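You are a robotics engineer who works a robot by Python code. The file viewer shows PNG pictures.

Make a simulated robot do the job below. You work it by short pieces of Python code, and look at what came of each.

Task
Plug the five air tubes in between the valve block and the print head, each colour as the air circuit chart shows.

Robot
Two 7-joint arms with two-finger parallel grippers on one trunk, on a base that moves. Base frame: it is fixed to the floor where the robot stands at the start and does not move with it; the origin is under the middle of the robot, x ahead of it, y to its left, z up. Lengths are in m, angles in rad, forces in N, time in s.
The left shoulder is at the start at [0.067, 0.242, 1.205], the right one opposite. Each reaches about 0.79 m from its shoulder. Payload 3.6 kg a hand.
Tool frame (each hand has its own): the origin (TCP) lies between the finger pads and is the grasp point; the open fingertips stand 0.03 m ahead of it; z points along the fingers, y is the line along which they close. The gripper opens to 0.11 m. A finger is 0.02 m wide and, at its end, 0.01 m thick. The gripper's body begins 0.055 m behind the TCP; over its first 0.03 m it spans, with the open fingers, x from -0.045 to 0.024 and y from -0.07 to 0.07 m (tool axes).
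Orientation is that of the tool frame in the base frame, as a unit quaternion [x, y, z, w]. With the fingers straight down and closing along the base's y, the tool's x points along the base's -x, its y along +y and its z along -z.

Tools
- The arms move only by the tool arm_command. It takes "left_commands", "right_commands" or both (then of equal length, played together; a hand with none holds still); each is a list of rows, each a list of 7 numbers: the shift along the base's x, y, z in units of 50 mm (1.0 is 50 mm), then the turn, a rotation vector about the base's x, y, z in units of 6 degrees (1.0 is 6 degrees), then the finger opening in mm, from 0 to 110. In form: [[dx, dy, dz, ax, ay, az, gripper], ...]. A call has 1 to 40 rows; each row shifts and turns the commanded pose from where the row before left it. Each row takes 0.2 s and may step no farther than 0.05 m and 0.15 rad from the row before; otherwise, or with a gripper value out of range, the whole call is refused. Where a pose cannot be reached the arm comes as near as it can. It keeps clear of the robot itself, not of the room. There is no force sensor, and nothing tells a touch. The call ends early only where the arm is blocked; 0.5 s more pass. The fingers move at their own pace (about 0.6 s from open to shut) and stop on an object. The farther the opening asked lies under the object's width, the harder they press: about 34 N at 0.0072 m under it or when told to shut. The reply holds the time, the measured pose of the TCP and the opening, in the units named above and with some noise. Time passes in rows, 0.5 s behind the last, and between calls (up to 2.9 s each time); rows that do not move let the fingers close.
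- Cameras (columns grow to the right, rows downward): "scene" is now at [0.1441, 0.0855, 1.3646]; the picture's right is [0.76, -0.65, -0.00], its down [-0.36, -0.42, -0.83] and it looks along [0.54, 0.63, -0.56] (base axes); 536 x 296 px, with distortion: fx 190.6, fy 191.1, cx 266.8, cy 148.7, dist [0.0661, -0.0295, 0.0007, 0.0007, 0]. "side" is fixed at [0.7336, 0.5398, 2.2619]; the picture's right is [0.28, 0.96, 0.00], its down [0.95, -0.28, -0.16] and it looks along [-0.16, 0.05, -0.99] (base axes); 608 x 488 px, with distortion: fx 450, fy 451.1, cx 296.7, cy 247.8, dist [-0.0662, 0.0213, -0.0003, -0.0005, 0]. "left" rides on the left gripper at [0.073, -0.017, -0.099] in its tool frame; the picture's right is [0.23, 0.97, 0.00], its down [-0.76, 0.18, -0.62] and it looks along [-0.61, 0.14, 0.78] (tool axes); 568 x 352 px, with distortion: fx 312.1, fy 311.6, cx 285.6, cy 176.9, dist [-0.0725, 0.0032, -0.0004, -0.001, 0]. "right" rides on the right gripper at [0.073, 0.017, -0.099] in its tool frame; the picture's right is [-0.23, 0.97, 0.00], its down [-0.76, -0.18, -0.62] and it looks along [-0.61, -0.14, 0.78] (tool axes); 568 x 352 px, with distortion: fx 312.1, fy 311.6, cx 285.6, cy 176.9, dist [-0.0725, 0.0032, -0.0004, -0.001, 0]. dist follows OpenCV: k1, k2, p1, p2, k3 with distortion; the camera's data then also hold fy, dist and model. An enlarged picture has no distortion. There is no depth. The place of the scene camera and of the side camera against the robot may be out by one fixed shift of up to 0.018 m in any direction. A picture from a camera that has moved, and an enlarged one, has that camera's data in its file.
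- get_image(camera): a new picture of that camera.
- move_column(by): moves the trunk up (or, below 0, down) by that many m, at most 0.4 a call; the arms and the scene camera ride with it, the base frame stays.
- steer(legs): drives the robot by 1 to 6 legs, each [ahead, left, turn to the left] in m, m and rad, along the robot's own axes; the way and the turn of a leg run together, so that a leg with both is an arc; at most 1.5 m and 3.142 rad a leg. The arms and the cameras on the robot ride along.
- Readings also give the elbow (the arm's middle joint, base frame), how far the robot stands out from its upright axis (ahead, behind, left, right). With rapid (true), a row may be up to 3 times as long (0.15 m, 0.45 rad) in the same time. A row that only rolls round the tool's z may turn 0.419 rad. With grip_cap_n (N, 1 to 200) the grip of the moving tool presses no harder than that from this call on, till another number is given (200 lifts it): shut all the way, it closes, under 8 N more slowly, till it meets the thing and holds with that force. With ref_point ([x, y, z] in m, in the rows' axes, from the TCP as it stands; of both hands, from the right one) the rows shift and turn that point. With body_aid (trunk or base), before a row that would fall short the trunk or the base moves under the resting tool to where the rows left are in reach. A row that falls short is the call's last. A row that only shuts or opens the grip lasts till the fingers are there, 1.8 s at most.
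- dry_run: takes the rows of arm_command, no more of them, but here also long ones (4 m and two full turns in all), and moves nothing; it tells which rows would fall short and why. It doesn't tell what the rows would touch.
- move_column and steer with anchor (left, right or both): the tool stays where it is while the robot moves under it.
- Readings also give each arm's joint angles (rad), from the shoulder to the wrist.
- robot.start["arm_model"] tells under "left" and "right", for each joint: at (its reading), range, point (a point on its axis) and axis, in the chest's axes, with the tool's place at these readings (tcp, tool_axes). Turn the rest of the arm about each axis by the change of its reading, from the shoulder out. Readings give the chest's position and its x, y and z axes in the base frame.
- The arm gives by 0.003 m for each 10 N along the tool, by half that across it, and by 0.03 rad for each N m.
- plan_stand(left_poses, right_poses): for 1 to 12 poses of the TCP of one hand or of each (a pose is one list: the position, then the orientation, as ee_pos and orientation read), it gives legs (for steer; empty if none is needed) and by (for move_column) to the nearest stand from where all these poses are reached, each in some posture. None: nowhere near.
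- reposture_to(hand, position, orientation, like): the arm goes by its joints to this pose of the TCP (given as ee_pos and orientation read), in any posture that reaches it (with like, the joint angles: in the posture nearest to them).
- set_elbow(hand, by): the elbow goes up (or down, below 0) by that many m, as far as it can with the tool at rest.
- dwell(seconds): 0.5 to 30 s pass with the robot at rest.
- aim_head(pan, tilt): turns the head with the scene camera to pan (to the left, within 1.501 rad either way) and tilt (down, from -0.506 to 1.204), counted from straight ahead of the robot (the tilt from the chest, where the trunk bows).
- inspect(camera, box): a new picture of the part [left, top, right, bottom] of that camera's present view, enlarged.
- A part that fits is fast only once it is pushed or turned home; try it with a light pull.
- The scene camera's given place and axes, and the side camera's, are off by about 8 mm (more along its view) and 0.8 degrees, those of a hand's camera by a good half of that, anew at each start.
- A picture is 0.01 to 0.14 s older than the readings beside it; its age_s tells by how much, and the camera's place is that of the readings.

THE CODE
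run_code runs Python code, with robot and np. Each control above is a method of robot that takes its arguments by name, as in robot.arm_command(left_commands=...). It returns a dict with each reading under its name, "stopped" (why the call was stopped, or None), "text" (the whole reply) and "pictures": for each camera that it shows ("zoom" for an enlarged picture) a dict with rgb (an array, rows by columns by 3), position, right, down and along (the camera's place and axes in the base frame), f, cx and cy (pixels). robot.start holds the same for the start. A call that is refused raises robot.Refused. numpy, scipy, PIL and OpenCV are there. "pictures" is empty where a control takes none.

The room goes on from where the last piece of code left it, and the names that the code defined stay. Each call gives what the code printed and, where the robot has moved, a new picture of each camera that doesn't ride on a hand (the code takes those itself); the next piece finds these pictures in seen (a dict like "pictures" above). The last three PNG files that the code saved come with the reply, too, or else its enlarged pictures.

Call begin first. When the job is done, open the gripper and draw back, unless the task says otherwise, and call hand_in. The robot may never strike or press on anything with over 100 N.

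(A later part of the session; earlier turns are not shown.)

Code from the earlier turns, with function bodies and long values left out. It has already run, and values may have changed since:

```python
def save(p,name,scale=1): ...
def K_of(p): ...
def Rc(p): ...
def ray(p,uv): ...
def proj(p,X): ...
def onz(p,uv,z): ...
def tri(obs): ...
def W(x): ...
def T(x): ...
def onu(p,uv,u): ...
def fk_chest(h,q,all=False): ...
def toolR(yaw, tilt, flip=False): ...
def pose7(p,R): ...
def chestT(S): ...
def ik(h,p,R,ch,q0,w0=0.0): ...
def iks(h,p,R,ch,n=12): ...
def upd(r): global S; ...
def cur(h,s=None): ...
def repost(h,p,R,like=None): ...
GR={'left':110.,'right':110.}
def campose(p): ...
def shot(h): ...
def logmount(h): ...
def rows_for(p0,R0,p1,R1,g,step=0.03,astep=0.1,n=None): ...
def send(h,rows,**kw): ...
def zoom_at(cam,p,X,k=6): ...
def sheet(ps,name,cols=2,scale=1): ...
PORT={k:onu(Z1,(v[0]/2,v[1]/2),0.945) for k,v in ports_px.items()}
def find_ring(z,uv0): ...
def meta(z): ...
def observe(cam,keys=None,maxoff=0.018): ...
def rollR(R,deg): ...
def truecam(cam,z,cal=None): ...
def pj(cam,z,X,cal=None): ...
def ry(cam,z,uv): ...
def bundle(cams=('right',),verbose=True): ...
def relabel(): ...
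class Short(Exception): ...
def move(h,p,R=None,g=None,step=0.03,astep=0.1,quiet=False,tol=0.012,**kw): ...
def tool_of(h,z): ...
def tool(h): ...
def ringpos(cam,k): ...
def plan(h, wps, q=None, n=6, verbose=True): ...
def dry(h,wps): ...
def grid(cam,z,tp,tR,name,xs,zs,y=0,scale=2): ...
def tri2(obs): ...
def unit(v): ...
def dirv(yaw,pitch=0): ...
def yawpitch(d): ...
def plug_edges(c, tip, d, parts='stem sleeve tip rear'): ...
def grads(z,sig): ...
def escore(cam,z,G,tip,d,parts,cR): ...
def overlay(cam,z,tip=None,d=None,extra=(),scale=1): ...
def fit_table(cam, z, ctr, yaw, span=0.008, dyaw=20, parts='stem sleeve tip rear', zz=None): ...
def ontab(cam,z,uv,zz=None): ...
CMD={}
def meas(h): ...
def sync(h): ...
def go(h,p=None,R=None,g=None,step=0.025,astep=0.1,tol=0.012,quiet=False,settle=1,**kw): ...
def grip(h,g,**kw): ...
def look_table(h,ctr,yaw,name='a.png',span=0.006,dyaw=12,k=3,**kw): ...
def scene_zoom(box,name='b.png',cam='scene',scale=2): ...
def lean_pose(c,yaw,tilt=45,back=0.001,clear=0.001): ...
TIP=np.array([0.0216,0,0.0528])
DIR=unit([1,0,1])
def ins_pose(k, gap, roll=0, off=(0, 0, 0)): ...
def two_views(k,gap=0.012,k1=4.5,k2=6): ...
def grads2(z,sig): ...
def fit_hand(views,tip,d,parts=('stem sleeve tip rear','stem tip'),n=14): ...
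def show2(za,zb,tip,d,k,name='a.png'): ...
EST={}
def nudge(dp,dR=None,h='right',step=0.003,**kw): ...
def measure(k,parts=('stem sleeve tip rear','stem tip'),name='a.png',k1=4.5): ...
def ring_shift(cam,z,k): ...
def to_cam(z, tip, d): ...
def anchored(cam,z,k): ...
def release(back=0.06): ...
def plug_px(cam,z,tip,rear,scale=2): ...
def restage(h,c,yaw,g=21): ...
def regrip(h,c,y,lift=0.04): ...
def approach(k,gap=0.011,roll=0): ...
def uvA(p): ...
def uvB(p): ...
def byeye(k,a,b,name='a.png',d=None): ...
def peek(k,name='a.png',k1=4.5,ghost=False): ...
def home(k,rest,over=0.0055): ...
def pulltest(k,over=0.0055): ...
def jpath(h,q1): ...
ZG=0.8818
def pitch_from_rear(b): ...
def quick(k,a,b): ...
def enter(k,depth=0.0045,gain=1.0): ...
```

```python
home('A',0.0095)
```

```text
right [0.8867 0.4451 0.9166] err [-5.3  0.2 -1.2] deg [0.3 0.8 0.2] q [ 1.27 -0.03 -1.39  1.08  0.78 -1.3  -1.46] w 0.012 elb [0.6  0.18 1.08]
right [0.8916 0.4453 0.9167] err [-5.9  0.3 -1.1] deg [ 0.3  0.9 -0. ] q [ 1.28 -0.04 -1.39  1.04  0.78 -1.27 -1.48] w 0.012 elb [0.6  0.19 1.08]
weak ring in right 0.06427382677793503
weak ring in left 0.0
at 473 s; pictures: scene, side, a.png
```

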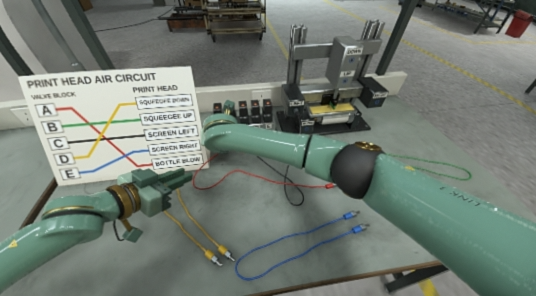

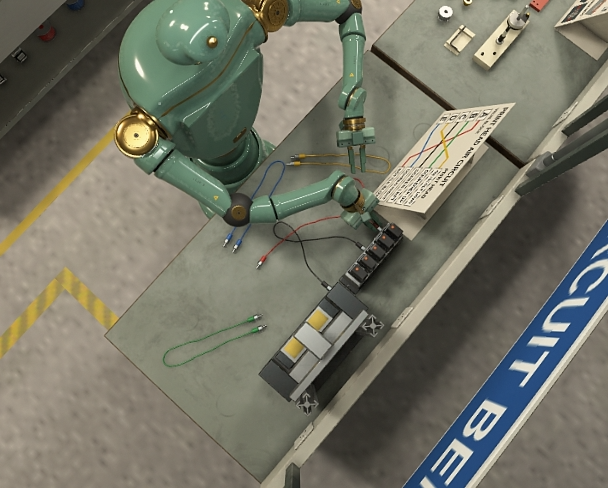

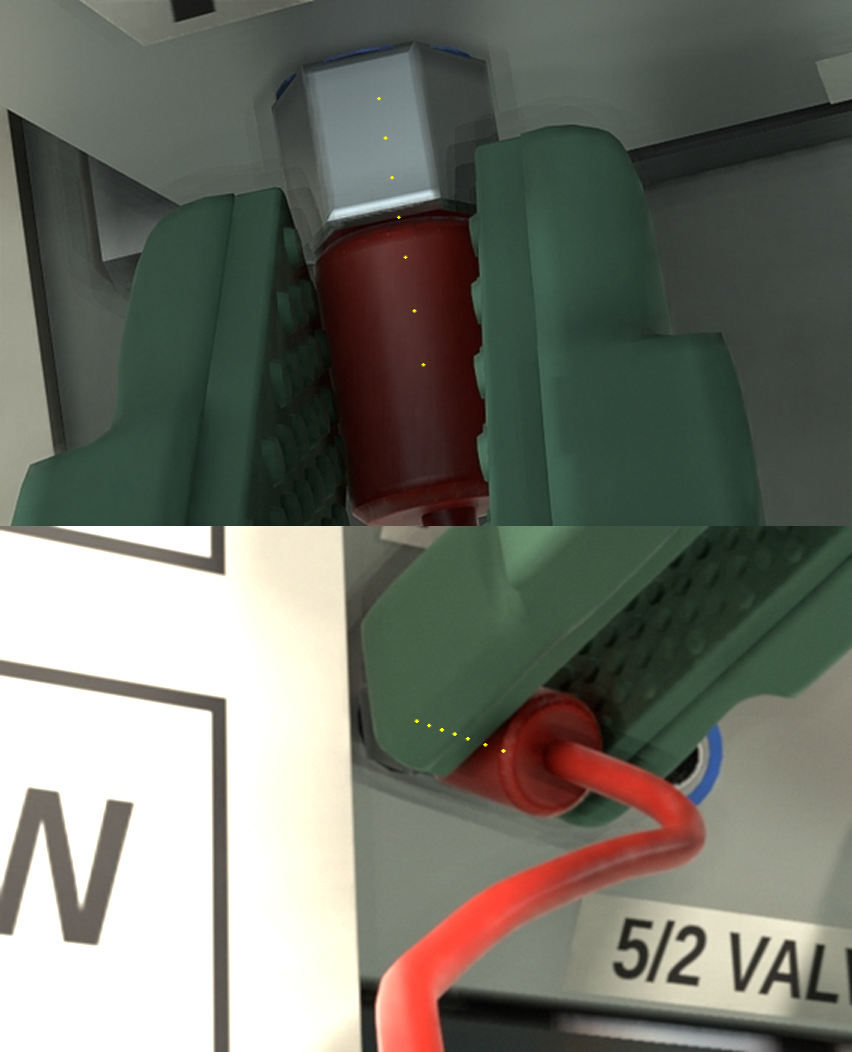

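```python
pulltest('A',0.0045)
release()
LPARK=([0.72,0.68,1.05],toolR(-38,58,True))
go('left',*LPARK)
go('right',[0.78,0.30,1.08],toolR(0,35));go('right',[0.72,0.06,1.08],toolR(-40,10))
z=scene_zoom([150,100,450,296],'a.png')
```

```text
right [0.8916 0.445  0.9169] err [-1.5  0.1 -0.9] deg [0.4 0.8 0.2] q [ 1.28 -0.03 -1.39  1.06  0.78 -1.28 -1.48] w 0.012 elb [0.59 0.19 1.08]
right [0.8912 0.4445 0.9164] err [ 0.9 -0.4 -1.4] deg [0.4 0.5 0.2] q [ 1.27 -0.03 -1.39  1.07  0.77 -1.28 -1.47] w 0.012 elb [0.6  0.18 1.08]
weak ring in right 0.06721480935811996
weak ring in left 0.0
right grip 0.0261
right [0.8483 0.4381 0.9781] err [-2.  -0.9 -1.8] deg [0.3 0.1 0.2] q [ 1.29  0.07 -1.32  1.42  0.9  -1.62 -1.31] w 0.0261 elb [0.6  0.15 1.09]
left [0.7202 0.6805 1.0504] err [0.2 0.5 0.4] deg [-0.1 -0.2 -0. ] q [ 0.83  1.51 -0.86  2.22  1.5  -0.53  0.22] w 0.0203 elb [0.36 0.94 1.18]
right [0.7775 0.3024 1.0782] err [-2.5  2.4 -1.8] deg [0.4 0.2 0.2] q [ 1.48  0.46 -1.2   1.93  1.61 -2.15 -1.13] w 0.0261 elb [0.59 0.03 1.15]
right [0.718  0.0607 1.0776] err [-2.   0.7 -2.4] deg [ 0.6 -0.  -0.4] q [ 1.62  1.06 -1.26  1.92  2.25 -2.25 -0.81] w 0.0261 elb [ 0.49 -0.11  1.19]
at 486 s; pictures: scene, side, b.png, a.png
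```

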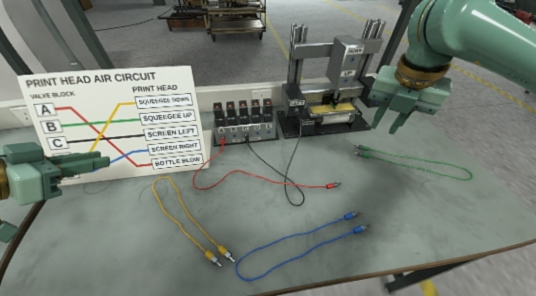

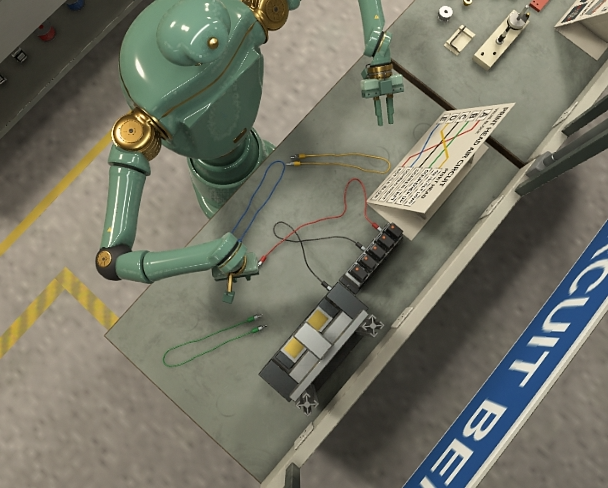

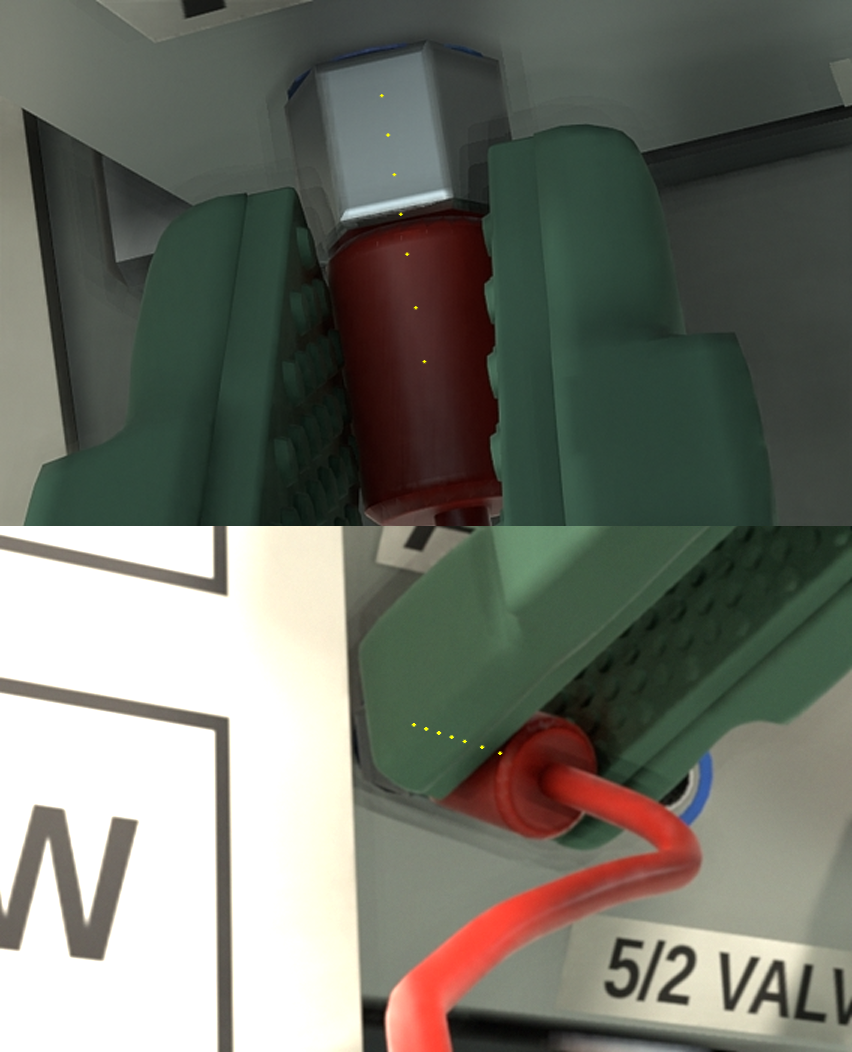

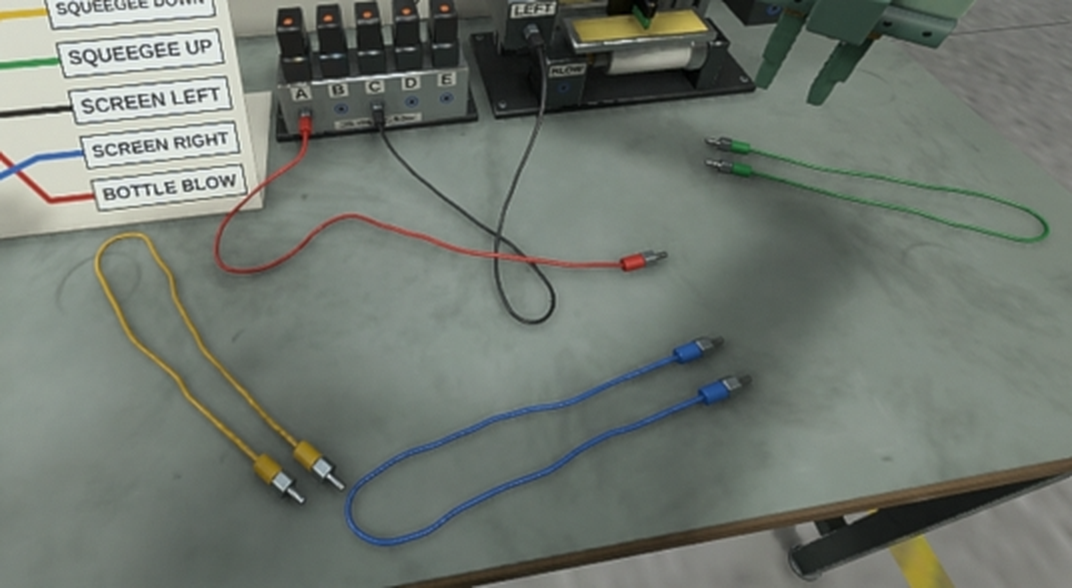

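```python
c,y=plug_px('scene',z,(666,256),(622,264))
sync('right');go('right',[c[0],c[1],0.99],toolR(y,0),g=32);go('right',[c[0],c[1],0.925],step=0.015)
c,y=look_table('right',c,y)
```

```text
sleeve [0.7046 0.145  0.8562] yaw -87.7 len 0.0457
right [0.7051 0.145  0.9908] err [0.6 0.1 0.8] deg [-0.1  0.3 -0. ] q [ 1.55  0.9  -1.44  1.9   2.14 -1.97  0.02] w 0.0321 elb [ 0.52 -0.08  1.17]
right [0.705  0.1442 0.9251] err [ 0.5 -0.7  0.1] deg [0.  0.4 0.1] q [ 1.39  0.89 -1.44  1.87  1.94 -1.84 -0.07] w 0.0321 elb [ 0.52 -0.07  1.14]
plug [0.7042 0.145  0.8562] -78.3 score 0.363
at 490 s; pictures: scene, side, a.png
```

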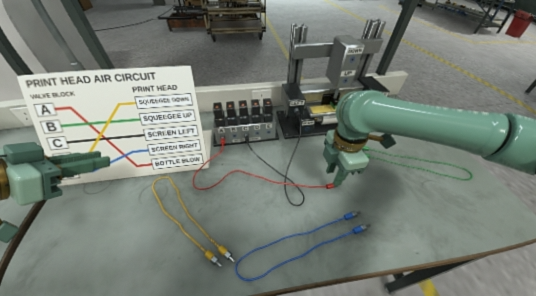

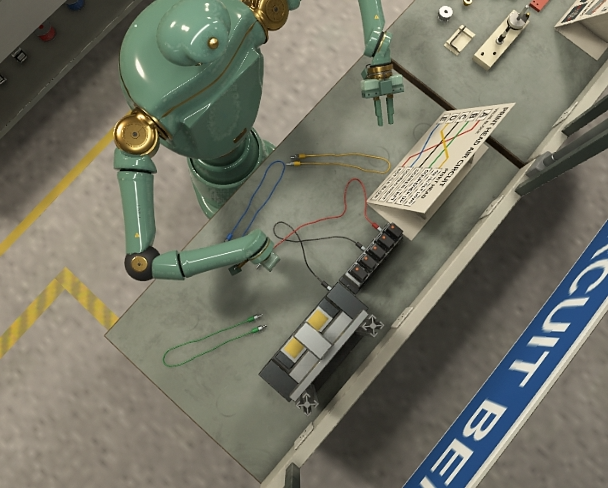

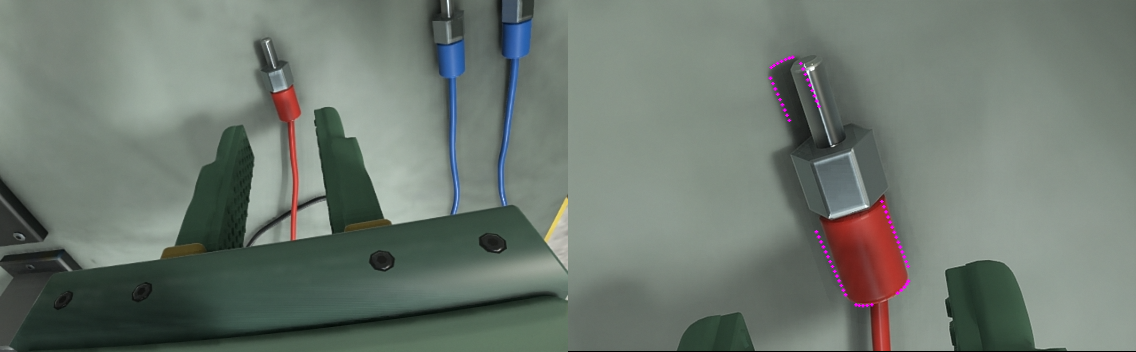

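```python
def pick_down(h,c,y,g=28,lift=0.03):
    e=tool(h)[0]-CMD[h][0];e[2]*=0.5
    go(h,np.r_[c[:2]-0.001*dirv(y)[:2],ZG]-0.8*e,toolR(y,0),g=g,step=0.012)
    r=grip(h,0)
    if r.get('stopped'):sync(h);grip(h,0)
    go(h,CMD[h][0]+[0,0,lift],step=0.01)
def restage(h,c,yaw,g=21):
    go(h,[c[0],c[1],0.90],toolR(yaw,0),step=0.012,astep=0.08,quiet=True)
    go(h,[c[0],c[1],ZG],step=0.008);grip(h,g)
    for t in (15,30,45):
        p,R=lean_pose(c,yaw,t,clear=0.003);go(h,p,R,settle=int(t==45),quiet=t<45)
    return look_table(h,c,yaw,span=0.006,dyaw=44)
pick_down('right',c,-83)
c,y=restage('right',[0.79,0.11],-5)
```

```text
right [0.7034 0.1471 0.8822] err [-0.3  0.4  0.5] deg [-0.1  0.2  0.4] q [ 1.26  0.86 -1.41  1.82  1.8  -1.78 -0.19] w 0.0278 elb [ 0.52 -0.07  1.11]
right grip 0.012
right [0.7047 0.1468 0.9127] err [1.  0.1 1. ] deg [-0.1  0.3  0.3] q [ 1.33  0.88 -1.41  1.86  1.89 -1.84 -0.15] w 0.012 elb [ 0.52 -0.07  1.12]
right [0.7909 0.1093 0.8817] err [ 0.9 -0.7 -0.1] deg [-0.1  0.   0. ] q [ 1.22  0.71 -1.21  1.4   1.8  -1.86 -1.84] w 0.012 elb [ 0.54 -0.04  1.09]
right grip 0.0214
right [0.7746 0.1113 0.8812] err [-0.3 -0.1  0.4] deg [-0.1 -0.1 -0. ] q [ 0.87  0.96 -1.17  1.98  0.67 -1.32 -1.53] w 0.0214 elb [ 0.45 -0.09  1.06]
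plug [0.7985 0.1091 0.8562] -29.6 score 0.314
at 503 s; pictures: scene, side, a.png
```

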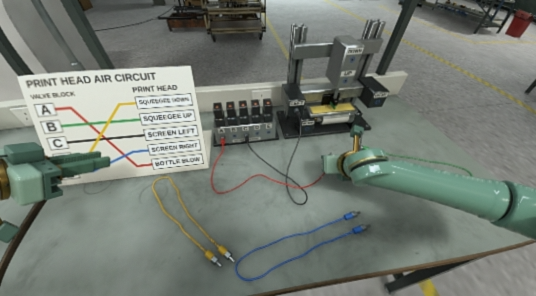

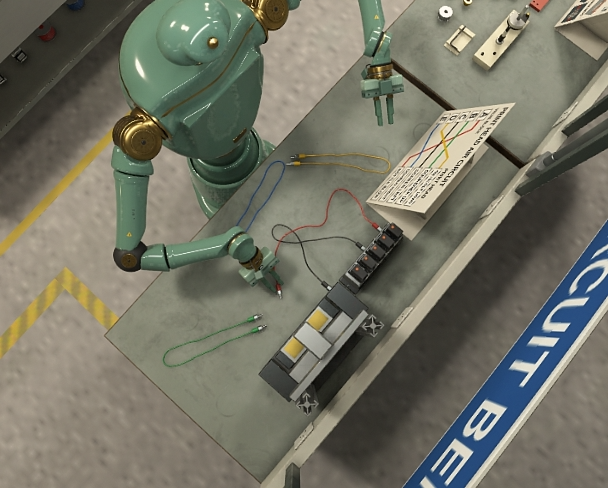

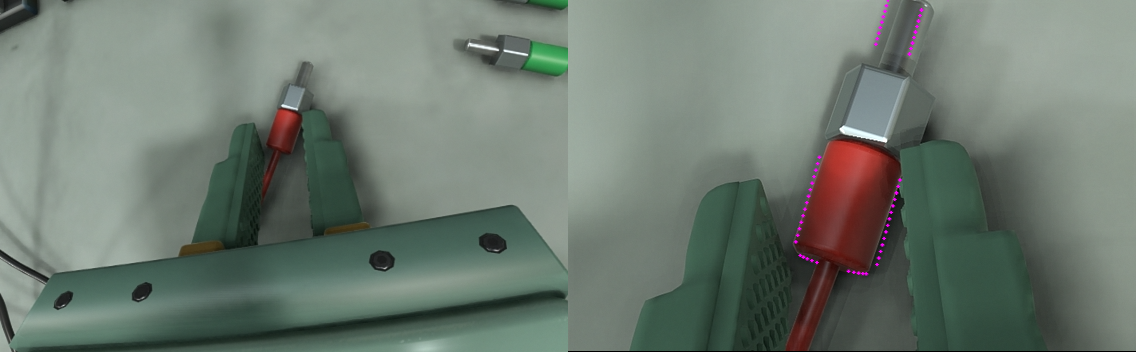

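```python
def follow(h,c,y,name='a.png'):
    e=tool(h)[0]-CMD[h][0];e[2]*=0.5
    p,R=lean_pose(c,y,45,clear=0.003);go(h,p-0.8*e,R,astep=0.07,g=max(GR[h],25),quiet=True)
    return look_table(h,c,y,name=name,span=0.004,dyaw=16)
c,y=follow('right',c,-31)
```

```text
plug [0.7986 0.1088 0.8562] -29.9 score 0.316
at 505 s; pictures: scene, side, a.png
```

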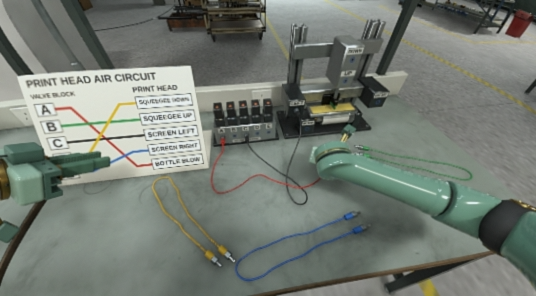

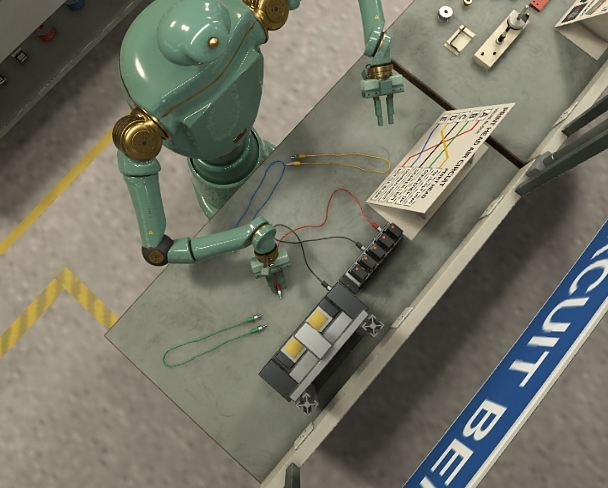

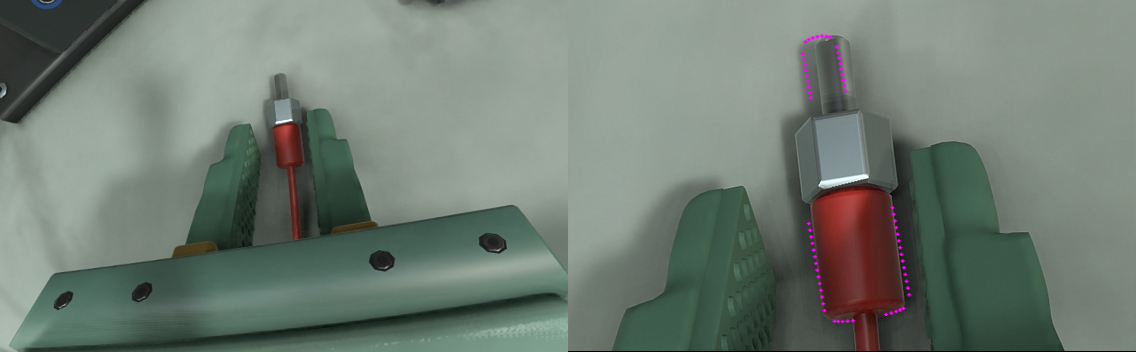

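```python
regrip('right',c,-32,lift=0.04)
p,R=ins_pose('BLOW',0.07,25)
B=np.array([[x,y_,z_] for x in(-0.045,0.024) for y_ in(-0.07,0.07) for z_ in(-0.055,-0.12)]);pf,Rf=ins_pose('BLOW',-0.018,25);Bw=pf+B@Rf.T;print(Bw.min(0),Bw.max(0))
go('right',p+[0,-0.02,0.005],R,step=0.012,astep=0.07)
go('right',*ins_pose('BLOW',0.04,25),step=0.01)
go('left',[0.76,0.52,1.03],toolR(-52,62,True));go('left',[0.79,0.41,0.985],toolR(-60,60,True),step=0.015)
sync('right')
def approach(k,gap=0.012,roll=0):
    go('right',*ins_pose(k,gap,roll),step=0.008);upd(robot.dwell(seconds=0.5))
    tp,tR=tool('right');EST.update(tip=tp+tR@TIP,d=tR@DIR);print('nominal',((EST['tip']-PORT[k])*1000).round(1));peek(k)
    sheet([shot('right'),shot('left')['rgb'][::-1,::-1]],'b.png')
approach('BLOW',0.008,25)
```

```text
right [0.7857 0.1162 0.8794] err [-0.1  0.4  1.4] deg [-0.   0.3 -0. ] q [ 0.84  0.7  -1.07  1.84  0.77 -1.9  -1.04] w 0.0252 elb [ 0.48 -0.04  1.02]
right grip 0.0121
right [0.7845 0.1155 0.9181] err [-1.3 -0.3  0. ] deg [-0.1 -0.2  0. ] q [ 0.87  0.72 -1.    1.92  0.88 -2.03 -1.02] w 0.0121 elb [ 0.49 -0.04  1.02]
[0.774  0.0328 0.8902] [0.8687 0.1997 1.0352]
right [0.8029 0.1189 0.9185] err [ 0.2 -0.4  0.1] deg [-0.3 -0.2 -0. ] q [ 0.84  1.04 -1.    1.88  0.92 -0.8  -1.81] w 0.0121 elb [ 0.44 -0.11  1.08]
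right [0.8336 0.1412 0.9117] err [ 1.   1.9 -1.6] deg [-0.3 -0.1 -0.2] q [ 0.9   0.92 -1.02  1.76  0.93 -0.83 -1.84] w 0.0121 elb [ 0.47 -0.08  1.06]
left [0.7595 0.5156 1.0306] err [-0.5 -4.4  0.6] deg [-0.1 -0.2 -0.2] q [ 0.95  0.94 -0.93  2.09  1.31 -0.8   0.31] w 0.0203 elb [0.48 0.87 1.08]
left [0.7908 0.4098 0.9853] err [ 0.8 -0.2  0.3] deg [-0.2 -0.3 -0.3] q [ 1.02  0.58 -1.06  1.79  1.31 -0.82  0.16] w 0.0203 elb [0.54 0.78 1.04]
right [0.8661 0.1381 0.914 ] err [ 1.4 -1.2  0.7] deg [-0.  -0.3 -0. ] q [ 0.97  0.85 -1.05  1.62  1.01 -0.79 -1.95] w 0.012 elb [ 0.48 -0.07  1.06]
nominal [-6.  -1.5  0.9]
at 518 s; pictures: scene, side, a.png, b.png
```

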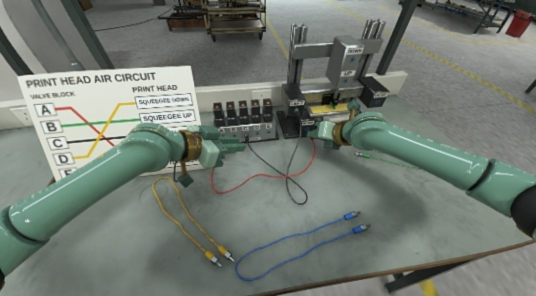

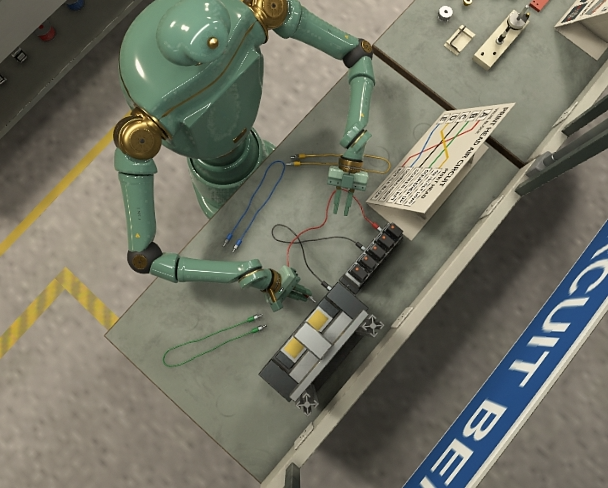

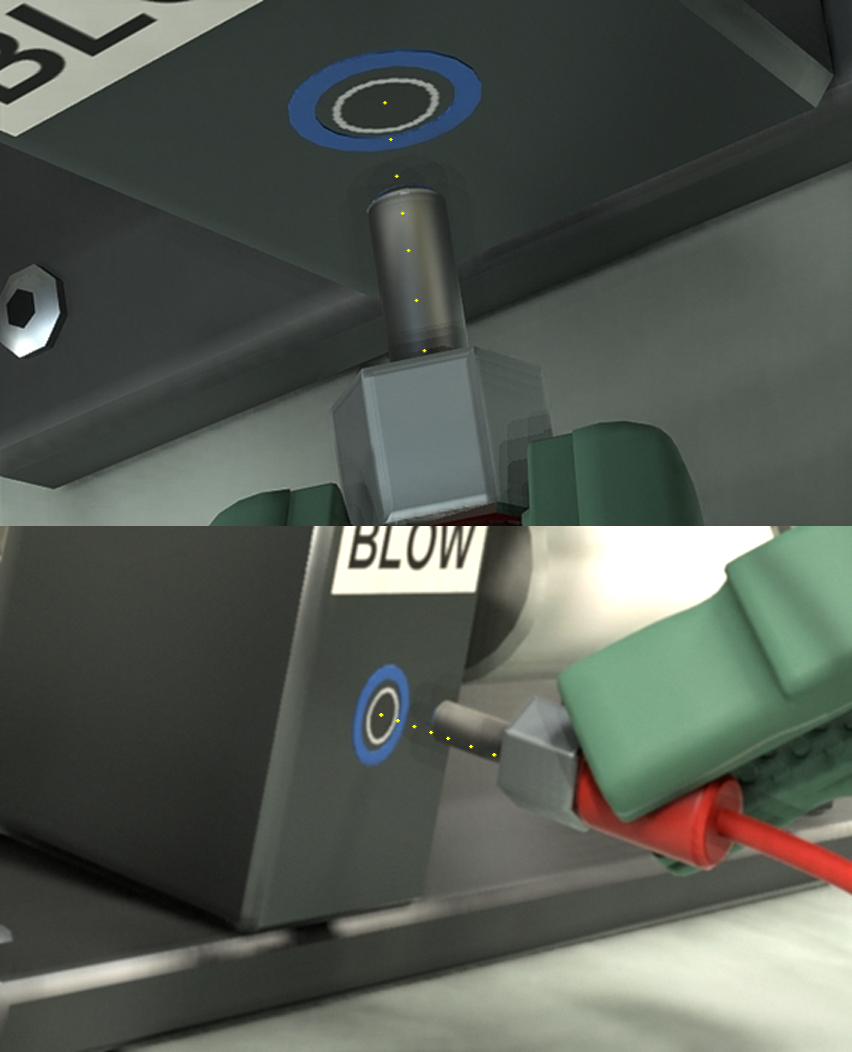

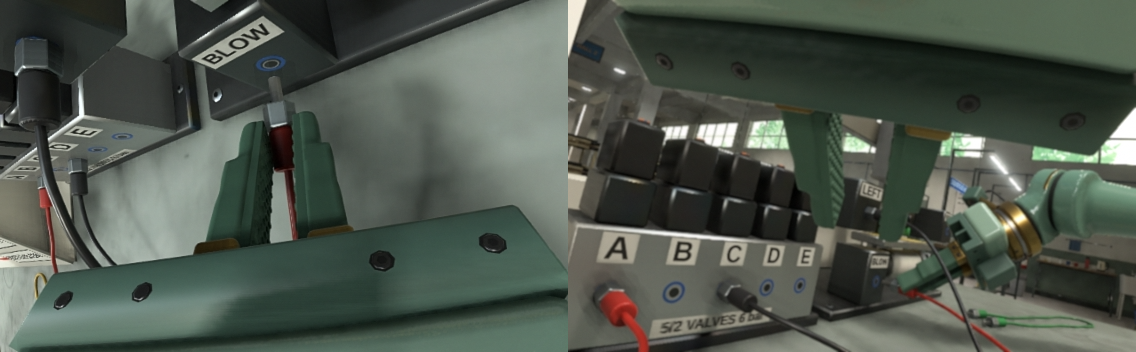

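```python
quick('BLOW',(406,199),(441,718));pitch_from_rear((722,821))
nudge(PORT['BLOW']-[0.002,0,0]-EST['tip'],step=0.002);peek('BLOW')
```

```text
tip-port mm [-9.25 -1.83  2.07] [0.01 0.01]
dir [-3.8  0. ]
right [0.872  0.1398 0.9128] err [ 0.1 -1.3  1.6] deg [ 0.1 -0.2 -0.1] q [ 0.98  0.84 -1.05  1.59  1.02 -0.78 -1.97] w 0.012 elb [ 0.49 -0.07  1.06]
at 519 s; pictures: scene, side, a.png
```

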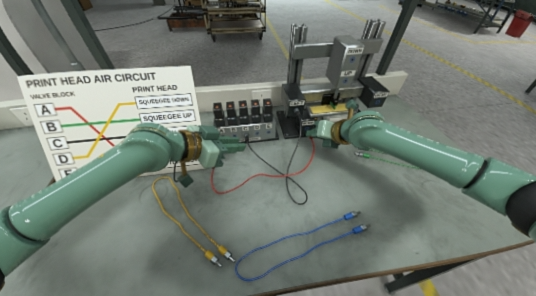

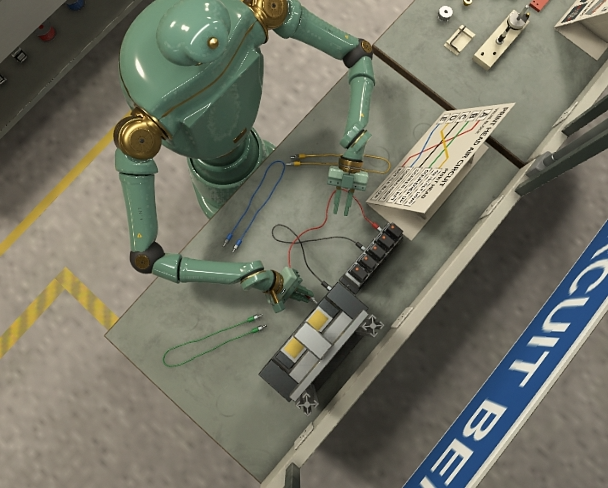

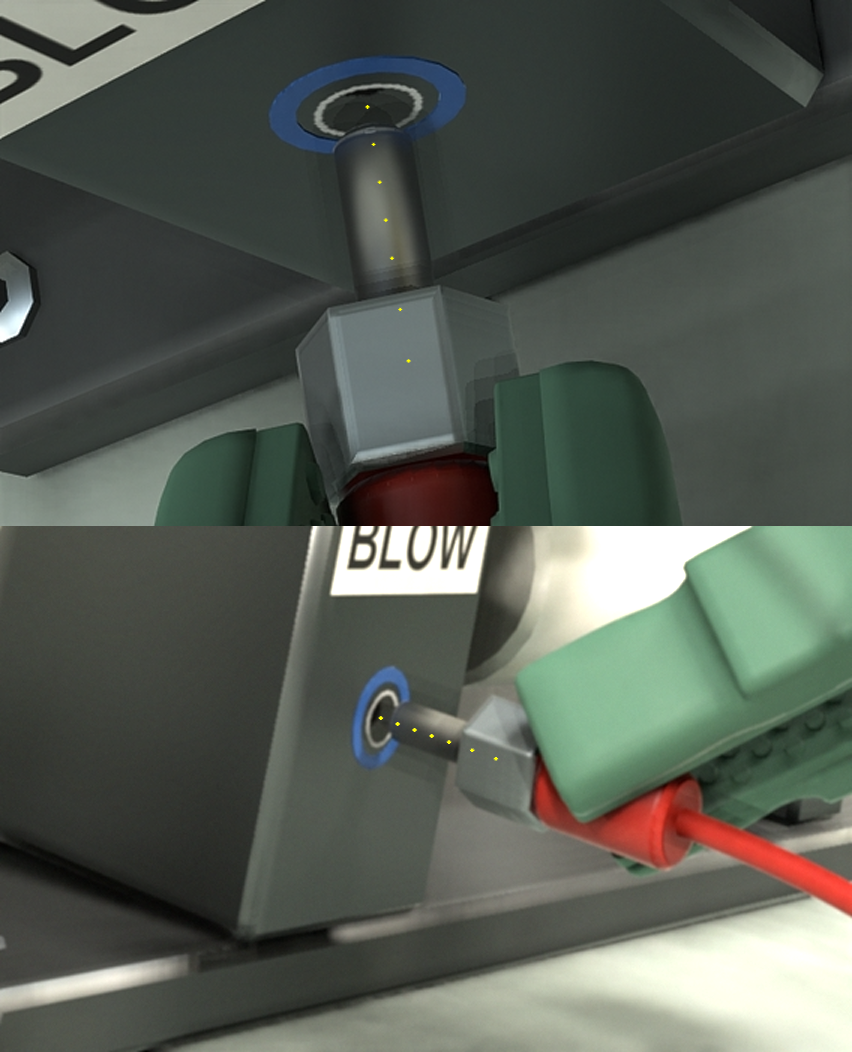

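```python
quick('BLOW',(372,140),(398,721));enter('BLOW')
```

```text
tip-port mm [-2.91 -0.21  0.37] [0.04 0.04]
right [0.872  0.1392 0.9121] err [ 0.1 -2.1  1.2] deg [ 0.1 -0.3 -0. ] q [ 0.98  0.84 -1.05  1.59  1.02 -0.78 -1.97] w 0.012 elb [ 0.49 -0.07  1.06]
right [0.8784 0.1391 0.9125] err [-0.9 -2.2  1.6] deg [-0.  -0.3 -0.1] q [ 0.99  0.82 -1.06  1.56  1.03 -0.78 -1.99] w 0.012 elb [ 0.49 -0.06  1.06]
at 522 s; pictures: scene, side, a.png
```

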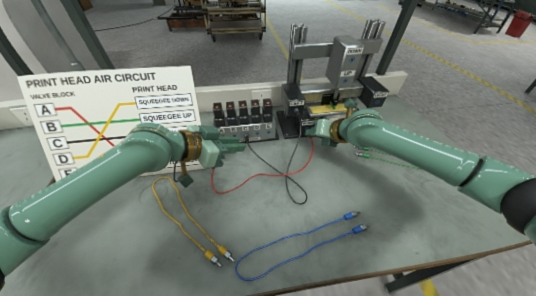

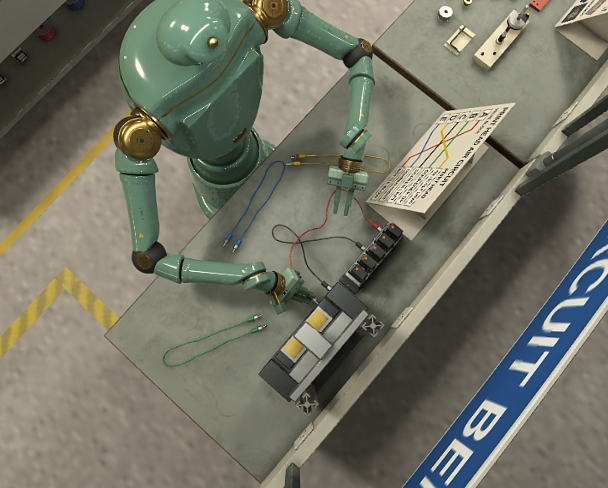

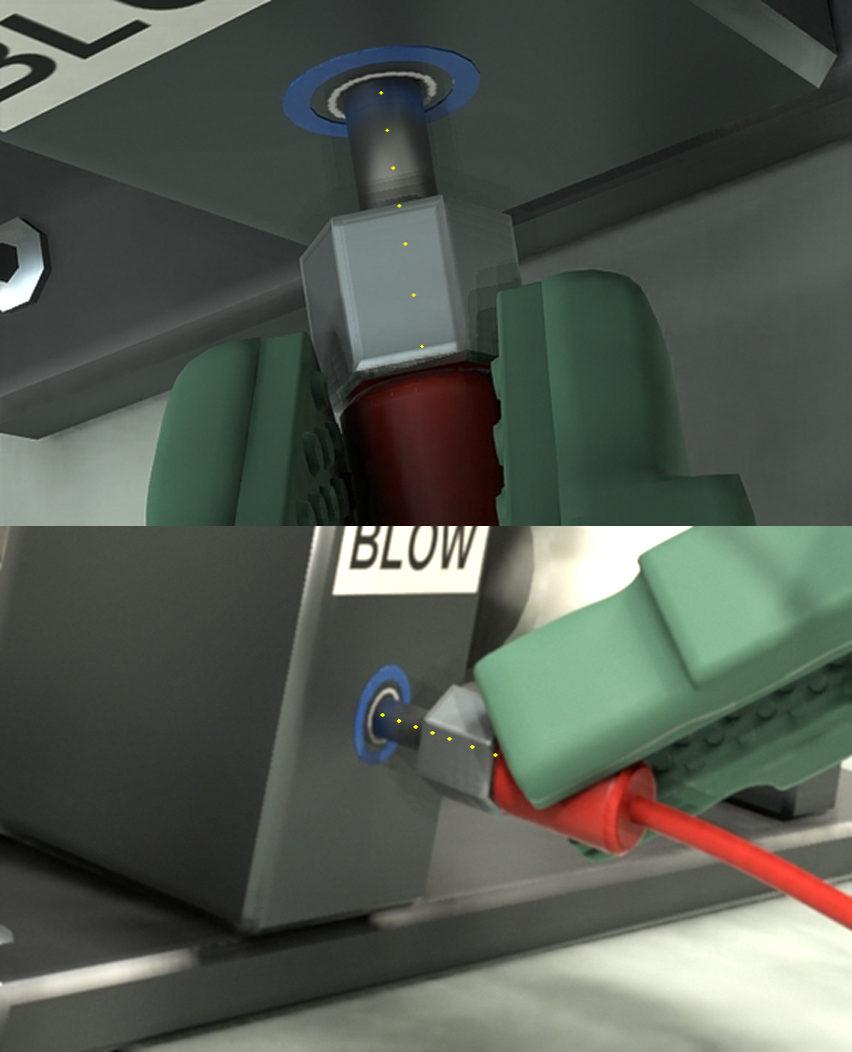

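```python
home('BLOW',0.0098,0.006)
```

```text
right [0.8847 0.1391 0.9124] err [-4.4 -2.2  1.5] deg [0.3 0.4 0.2] q [ 1.02  0.8  -1.07  1.51  1.09 -0.78 -2.04] w 0.012 elb [ 0.5  -0.06  1.06]
right [0.8897 0.1393 0.9128] err [-5.4 -2.   1.9] deg [0.1 0.5 0.1] q [ 1.03  0.79 -1.08  1.48  1.1  -0.78 -2.06] w 0.012 elb [ 0.5  -0.06  1.06]
weak ring in left 0.08110135048627853
at 525 s; pictures: scene, side, a.png
```

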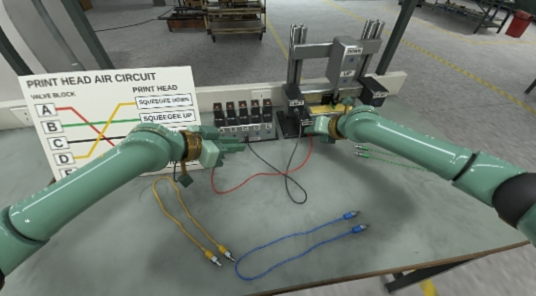

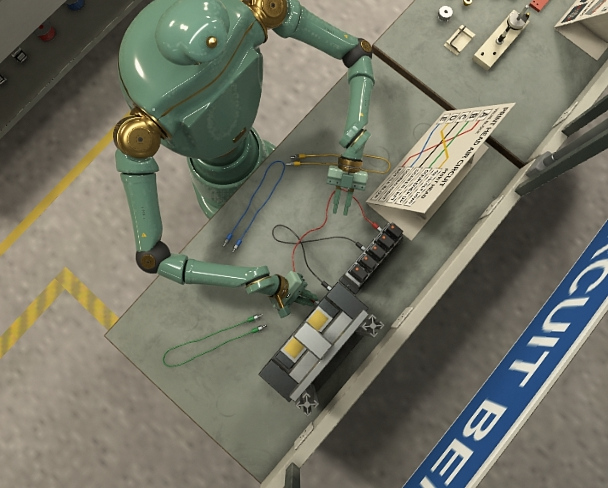

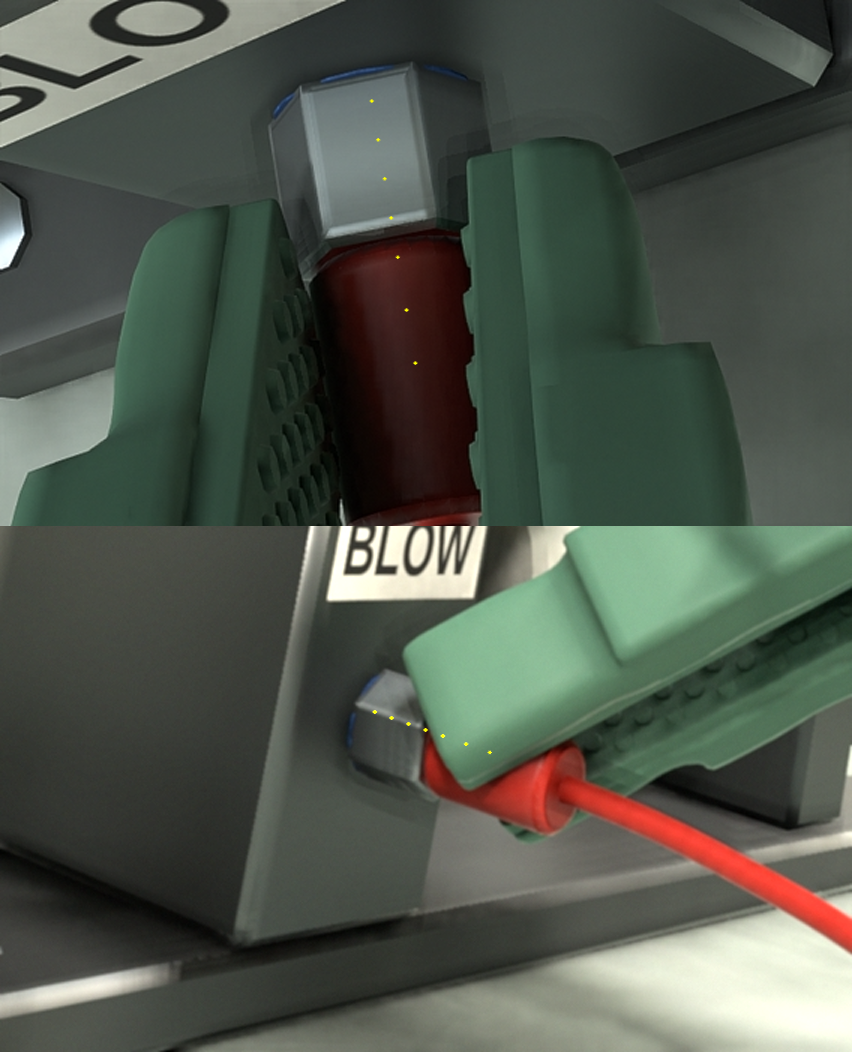

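```python
pulltest('BLOW',0.005)
release()
go('left',[0.76,0.52,1.03],toolR(-52,62,True));go('left',*LPARK)
c=np.array([0.799,-0.0197]);y=63
wps=[([0.78,0.03,1.04],toolR(-30,15)),([c[0],c[1],1.0],toolR(y,0,True)),([c[0],c[1],0.925],toolR(y,0,True))]
plan('right',wps)
sync('right')
for p,R in wps:go('right',p,R,g=28)
c,y=look_table('right',c,y)
```

```text
right [0.8898 0.139  0.9117] err [-0.3 -2.3  0.8] deg [0.1 0.3 0. ] q [ 1.02  0.79 -1.07  1.5   1.08 -0.78 -2.04] w 0.012 elb [ 0.5  -0.05  1.06]
right [0.8898 0.1395 0.9116] err [ 2.5 -1.7  0.7] deg [ 0.1  0.  -0.2] q [ 1.02  0.79 -1.07  1.5   1.06 -0.78 -2.03] w 0.012 elb [ 0.5  -0.06  1.06]
weak ring in left 0.07624822854995728
right grip 0.0259
right [0.8485 0.1222 0.9698] err [ 1.1 -1.1  0.4] deg [ 0.1  0.1 -0.2] q [ 1.04  0.97 -1.03  1.77  1.14 -0.9  -1.9 ] w 0.0259 elb [ 0.47 -0.1   1.09]
left [0.7615 0.5179 1.0307] err [ 1.5 -2.1  0.7] deg [-0.2 -0.2 -0.2] q [ 0.95  0.94 -0.93  2.08  1.32 -0.78  0.3 ] w 0.0203 elb [0.47 0.87 1.08]
left [0.7199 0.68   1.0503] err [-0.1 -0.   0.3] deg [ 0.  -0.2 -0.1] q [ 0.8   1.51 -0.83  2.22  1.49 -0.53  0.23] w 0.0203 elb [0.36 0.94 1.18]
[0.78 0.03 1.04] q [ 1.52  1.01 -1.25  1.71  1.92 -2.02 -1.3 ] margin 0.69 err 0.0 elb [ 0.5  -0.1   1.18] wr [0.74 0.05 1.22]
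[ 0.799  -0.0197  1.    ] q [ 1.56  0.93 -1.37  1.28  2.12 -1.99 -0.11] margin 0.74 err 0.0 elb [ 0.52 -0.09  1.18] wr [ 0.8  -0.02  1.19]
[ 0.799  -0.0197  0.925 ] q [ 1.32  0.89 -1.21  1.23  1.93 -1.87 -0.2 ] margin 0.78 err 0.0 elb [ 0.52 -0.08  1.13] wr [ 0.8  -0.02  1.11]
right [0.7787 0.0292 1.041 ] err [-1.3 -0.8  1. ] deg [ 0.2 -0.4  0.2] q [ 1.49  1.01 -1.21  1.72  1.92 -2.03 -1.3 ] w 0.0277 elb [ 0.5  -0.1   1.17]
right [ 0.7974 -0.0204  0.9991] err [-1.6 -0.7 -0.9] deg [-0.2 -0.2 -0.1] q [ 1.56  0.94 -1.38  1.29  2.12 -1.98 -0.11] w 0.0277 elb [ 0.51 -0.09  1.18]
right [ 0.7966 -0.0216  0.9241] err [-2.4 -1.9 -0.9] deg [-0.2 -0.2  0. ] q [ 1.4   0.92 -1.36  1.25  1.96 -1.79 -0.23] w 0.0277 elb [ 0.52 -0.08  1.14]
plug [ 0.8004 -0.0198  0.8562] 59.1 score 0.336
at 542 s; pictures: scene, side, b.png, a.png
```

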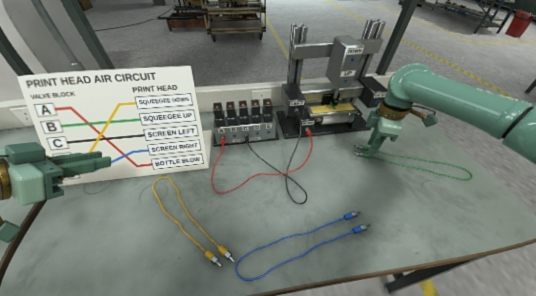

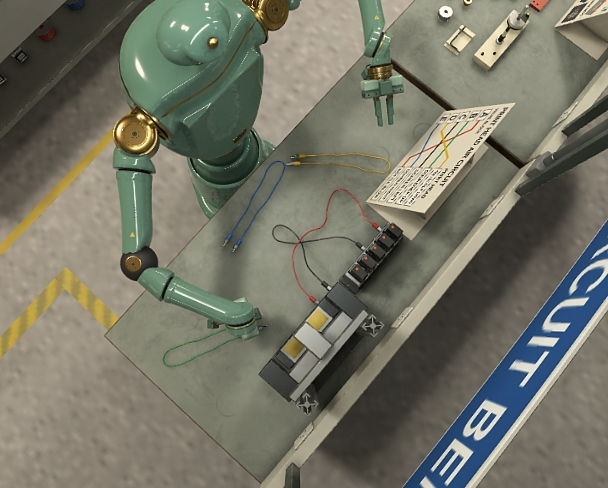

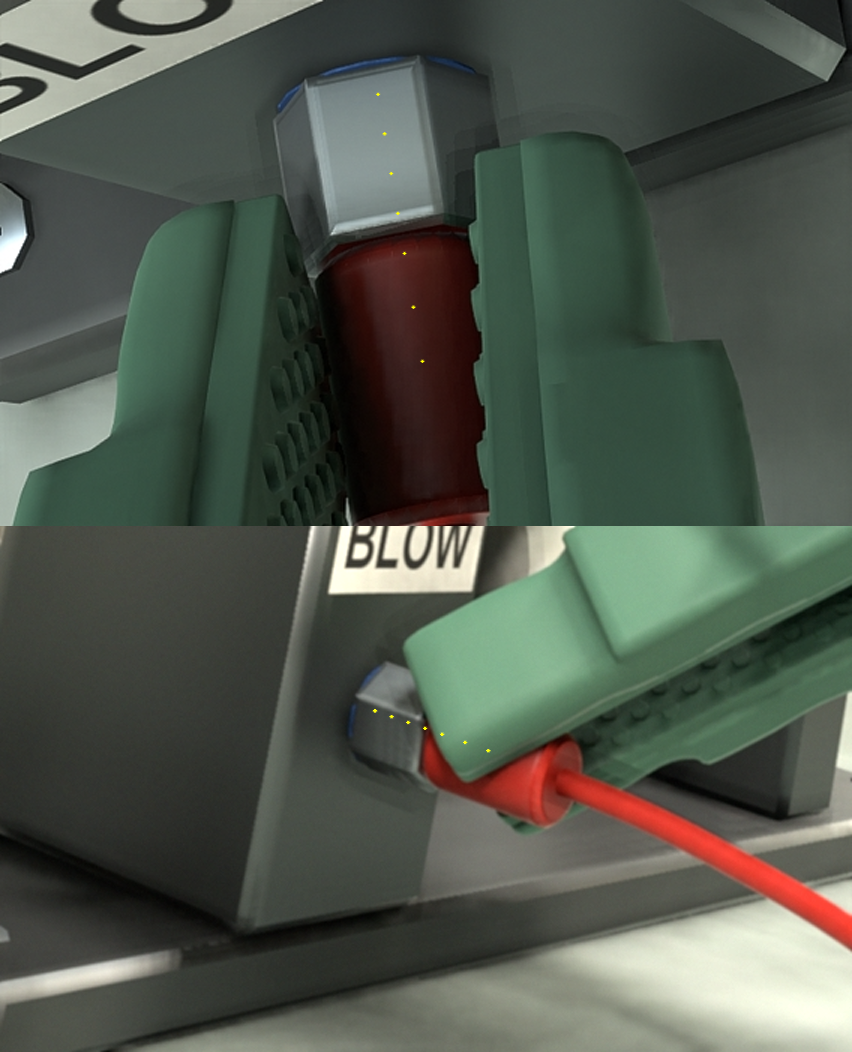

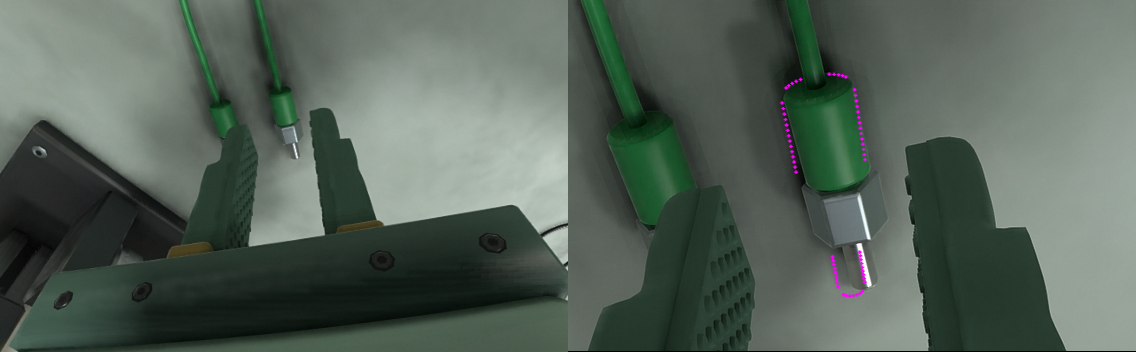

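```python
def pick_down(h,c,y,g=28,lift=0.03,flip=False):
    e=tool(h)[0]-CMD[h][0];e[2]*=0.5
    go(h,np.r_[c[:2]-0.001*dirv(y)[:2],ZG]-0.8*e,toolR(y,0,flip),g=g,step=0.012)
    r=grip(h,0)
    if r.get('stopped'):sync(h);grip(h,0)
    go(h,CMD[h][0]+[0,0,lift],step=0.01)
pick_down('right',np.array([0.7998,-0.0196]),62.5,flip=True)
go('right',[0.775,0.065,0.905],toolR(0,0,True),step=0.012,astep=0.08)
go('right',[0.775,0.065,ZG],step=0.008);grip('right',30)
go('right',[0.775,0.065,0.96],step=0.012)
go('right',[0.76,0.05,0.98],toolR(-90,0),astep=0.14);go('right',[0.76,0.05,0.97],toolR(0,10),astep=0.14)
z=shot('right');save(z,'a.png',2)
```

```text
right [ 0.8027 -0.0199  0.8813] err [ 1.6 -1.3 -1. ] deg [-0.1 -0.1  0. ] q [ 1.35  0.86 -1.39  1.15  1.9  -1.67 -0.31] w 0.0277 elb [ 0.52 -0.07  1.13]
right grip 0.012
right [ 0.8004 -0.0204  0.9134] err [-0.7 -1.9  1.1] deg [-0.2 -0.1  0.1] q [ 1.4   0.89 -1.38  1.21  1.95 -1.75 -0.25] w 0.012 elb [ 0.52 -0.08  1.14]
right [0.7709 0.0637 0.9058] err [-4.1 -1.3  0.8] deg [-0.3 -0.1  0.1] q [ 1.45  0.88 -1.52  1.49  1.93 -1.69  1.12] w 0.012 elb [ 0.52 -0.08  1.15]
right [0.7731 0.0644 0.883 ] err [-1.9 -0.6  1.2] deg [-0.2 -0.2  0.2] q [ 1.42  0.87 -1.56  1.46  1.89 -1.62  1.09] w 0.012 elb [ 0.53 -0.07  1.14]
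right grip 0.0301
right [0.7735 0.0643 0.9615] err [-1.5 -0.7  1.5] deg [-0.2 -0.2  0.2] q [ 1.58  0.9  -1.54  1.53  2.06 -1.81  1.19] w 0.0301 elb [ 0.52 -0.08  1.18]
right [0.759  0.0499 0.9827] err [-1.  -0.1  2.7] deg [0.2 0.  0.6] q [ 1.46  0.96 -1.32  1.6   2.09 -1.99 -0.32] w 0.0301 elb [ 0.51 -0.09  1.16]
right [0.7597 0.0492 0.9733] err [-0.3 -0.8  3.3] deg [0.3 0.2 0.2] q [ 1.26  1.02 -1.11  1.75  1.86 -1.87 -1.89] w 0.0301 elb [ 0.48 -0.11  1.13]
at 558 s; pictures: scene, side, a.png
```

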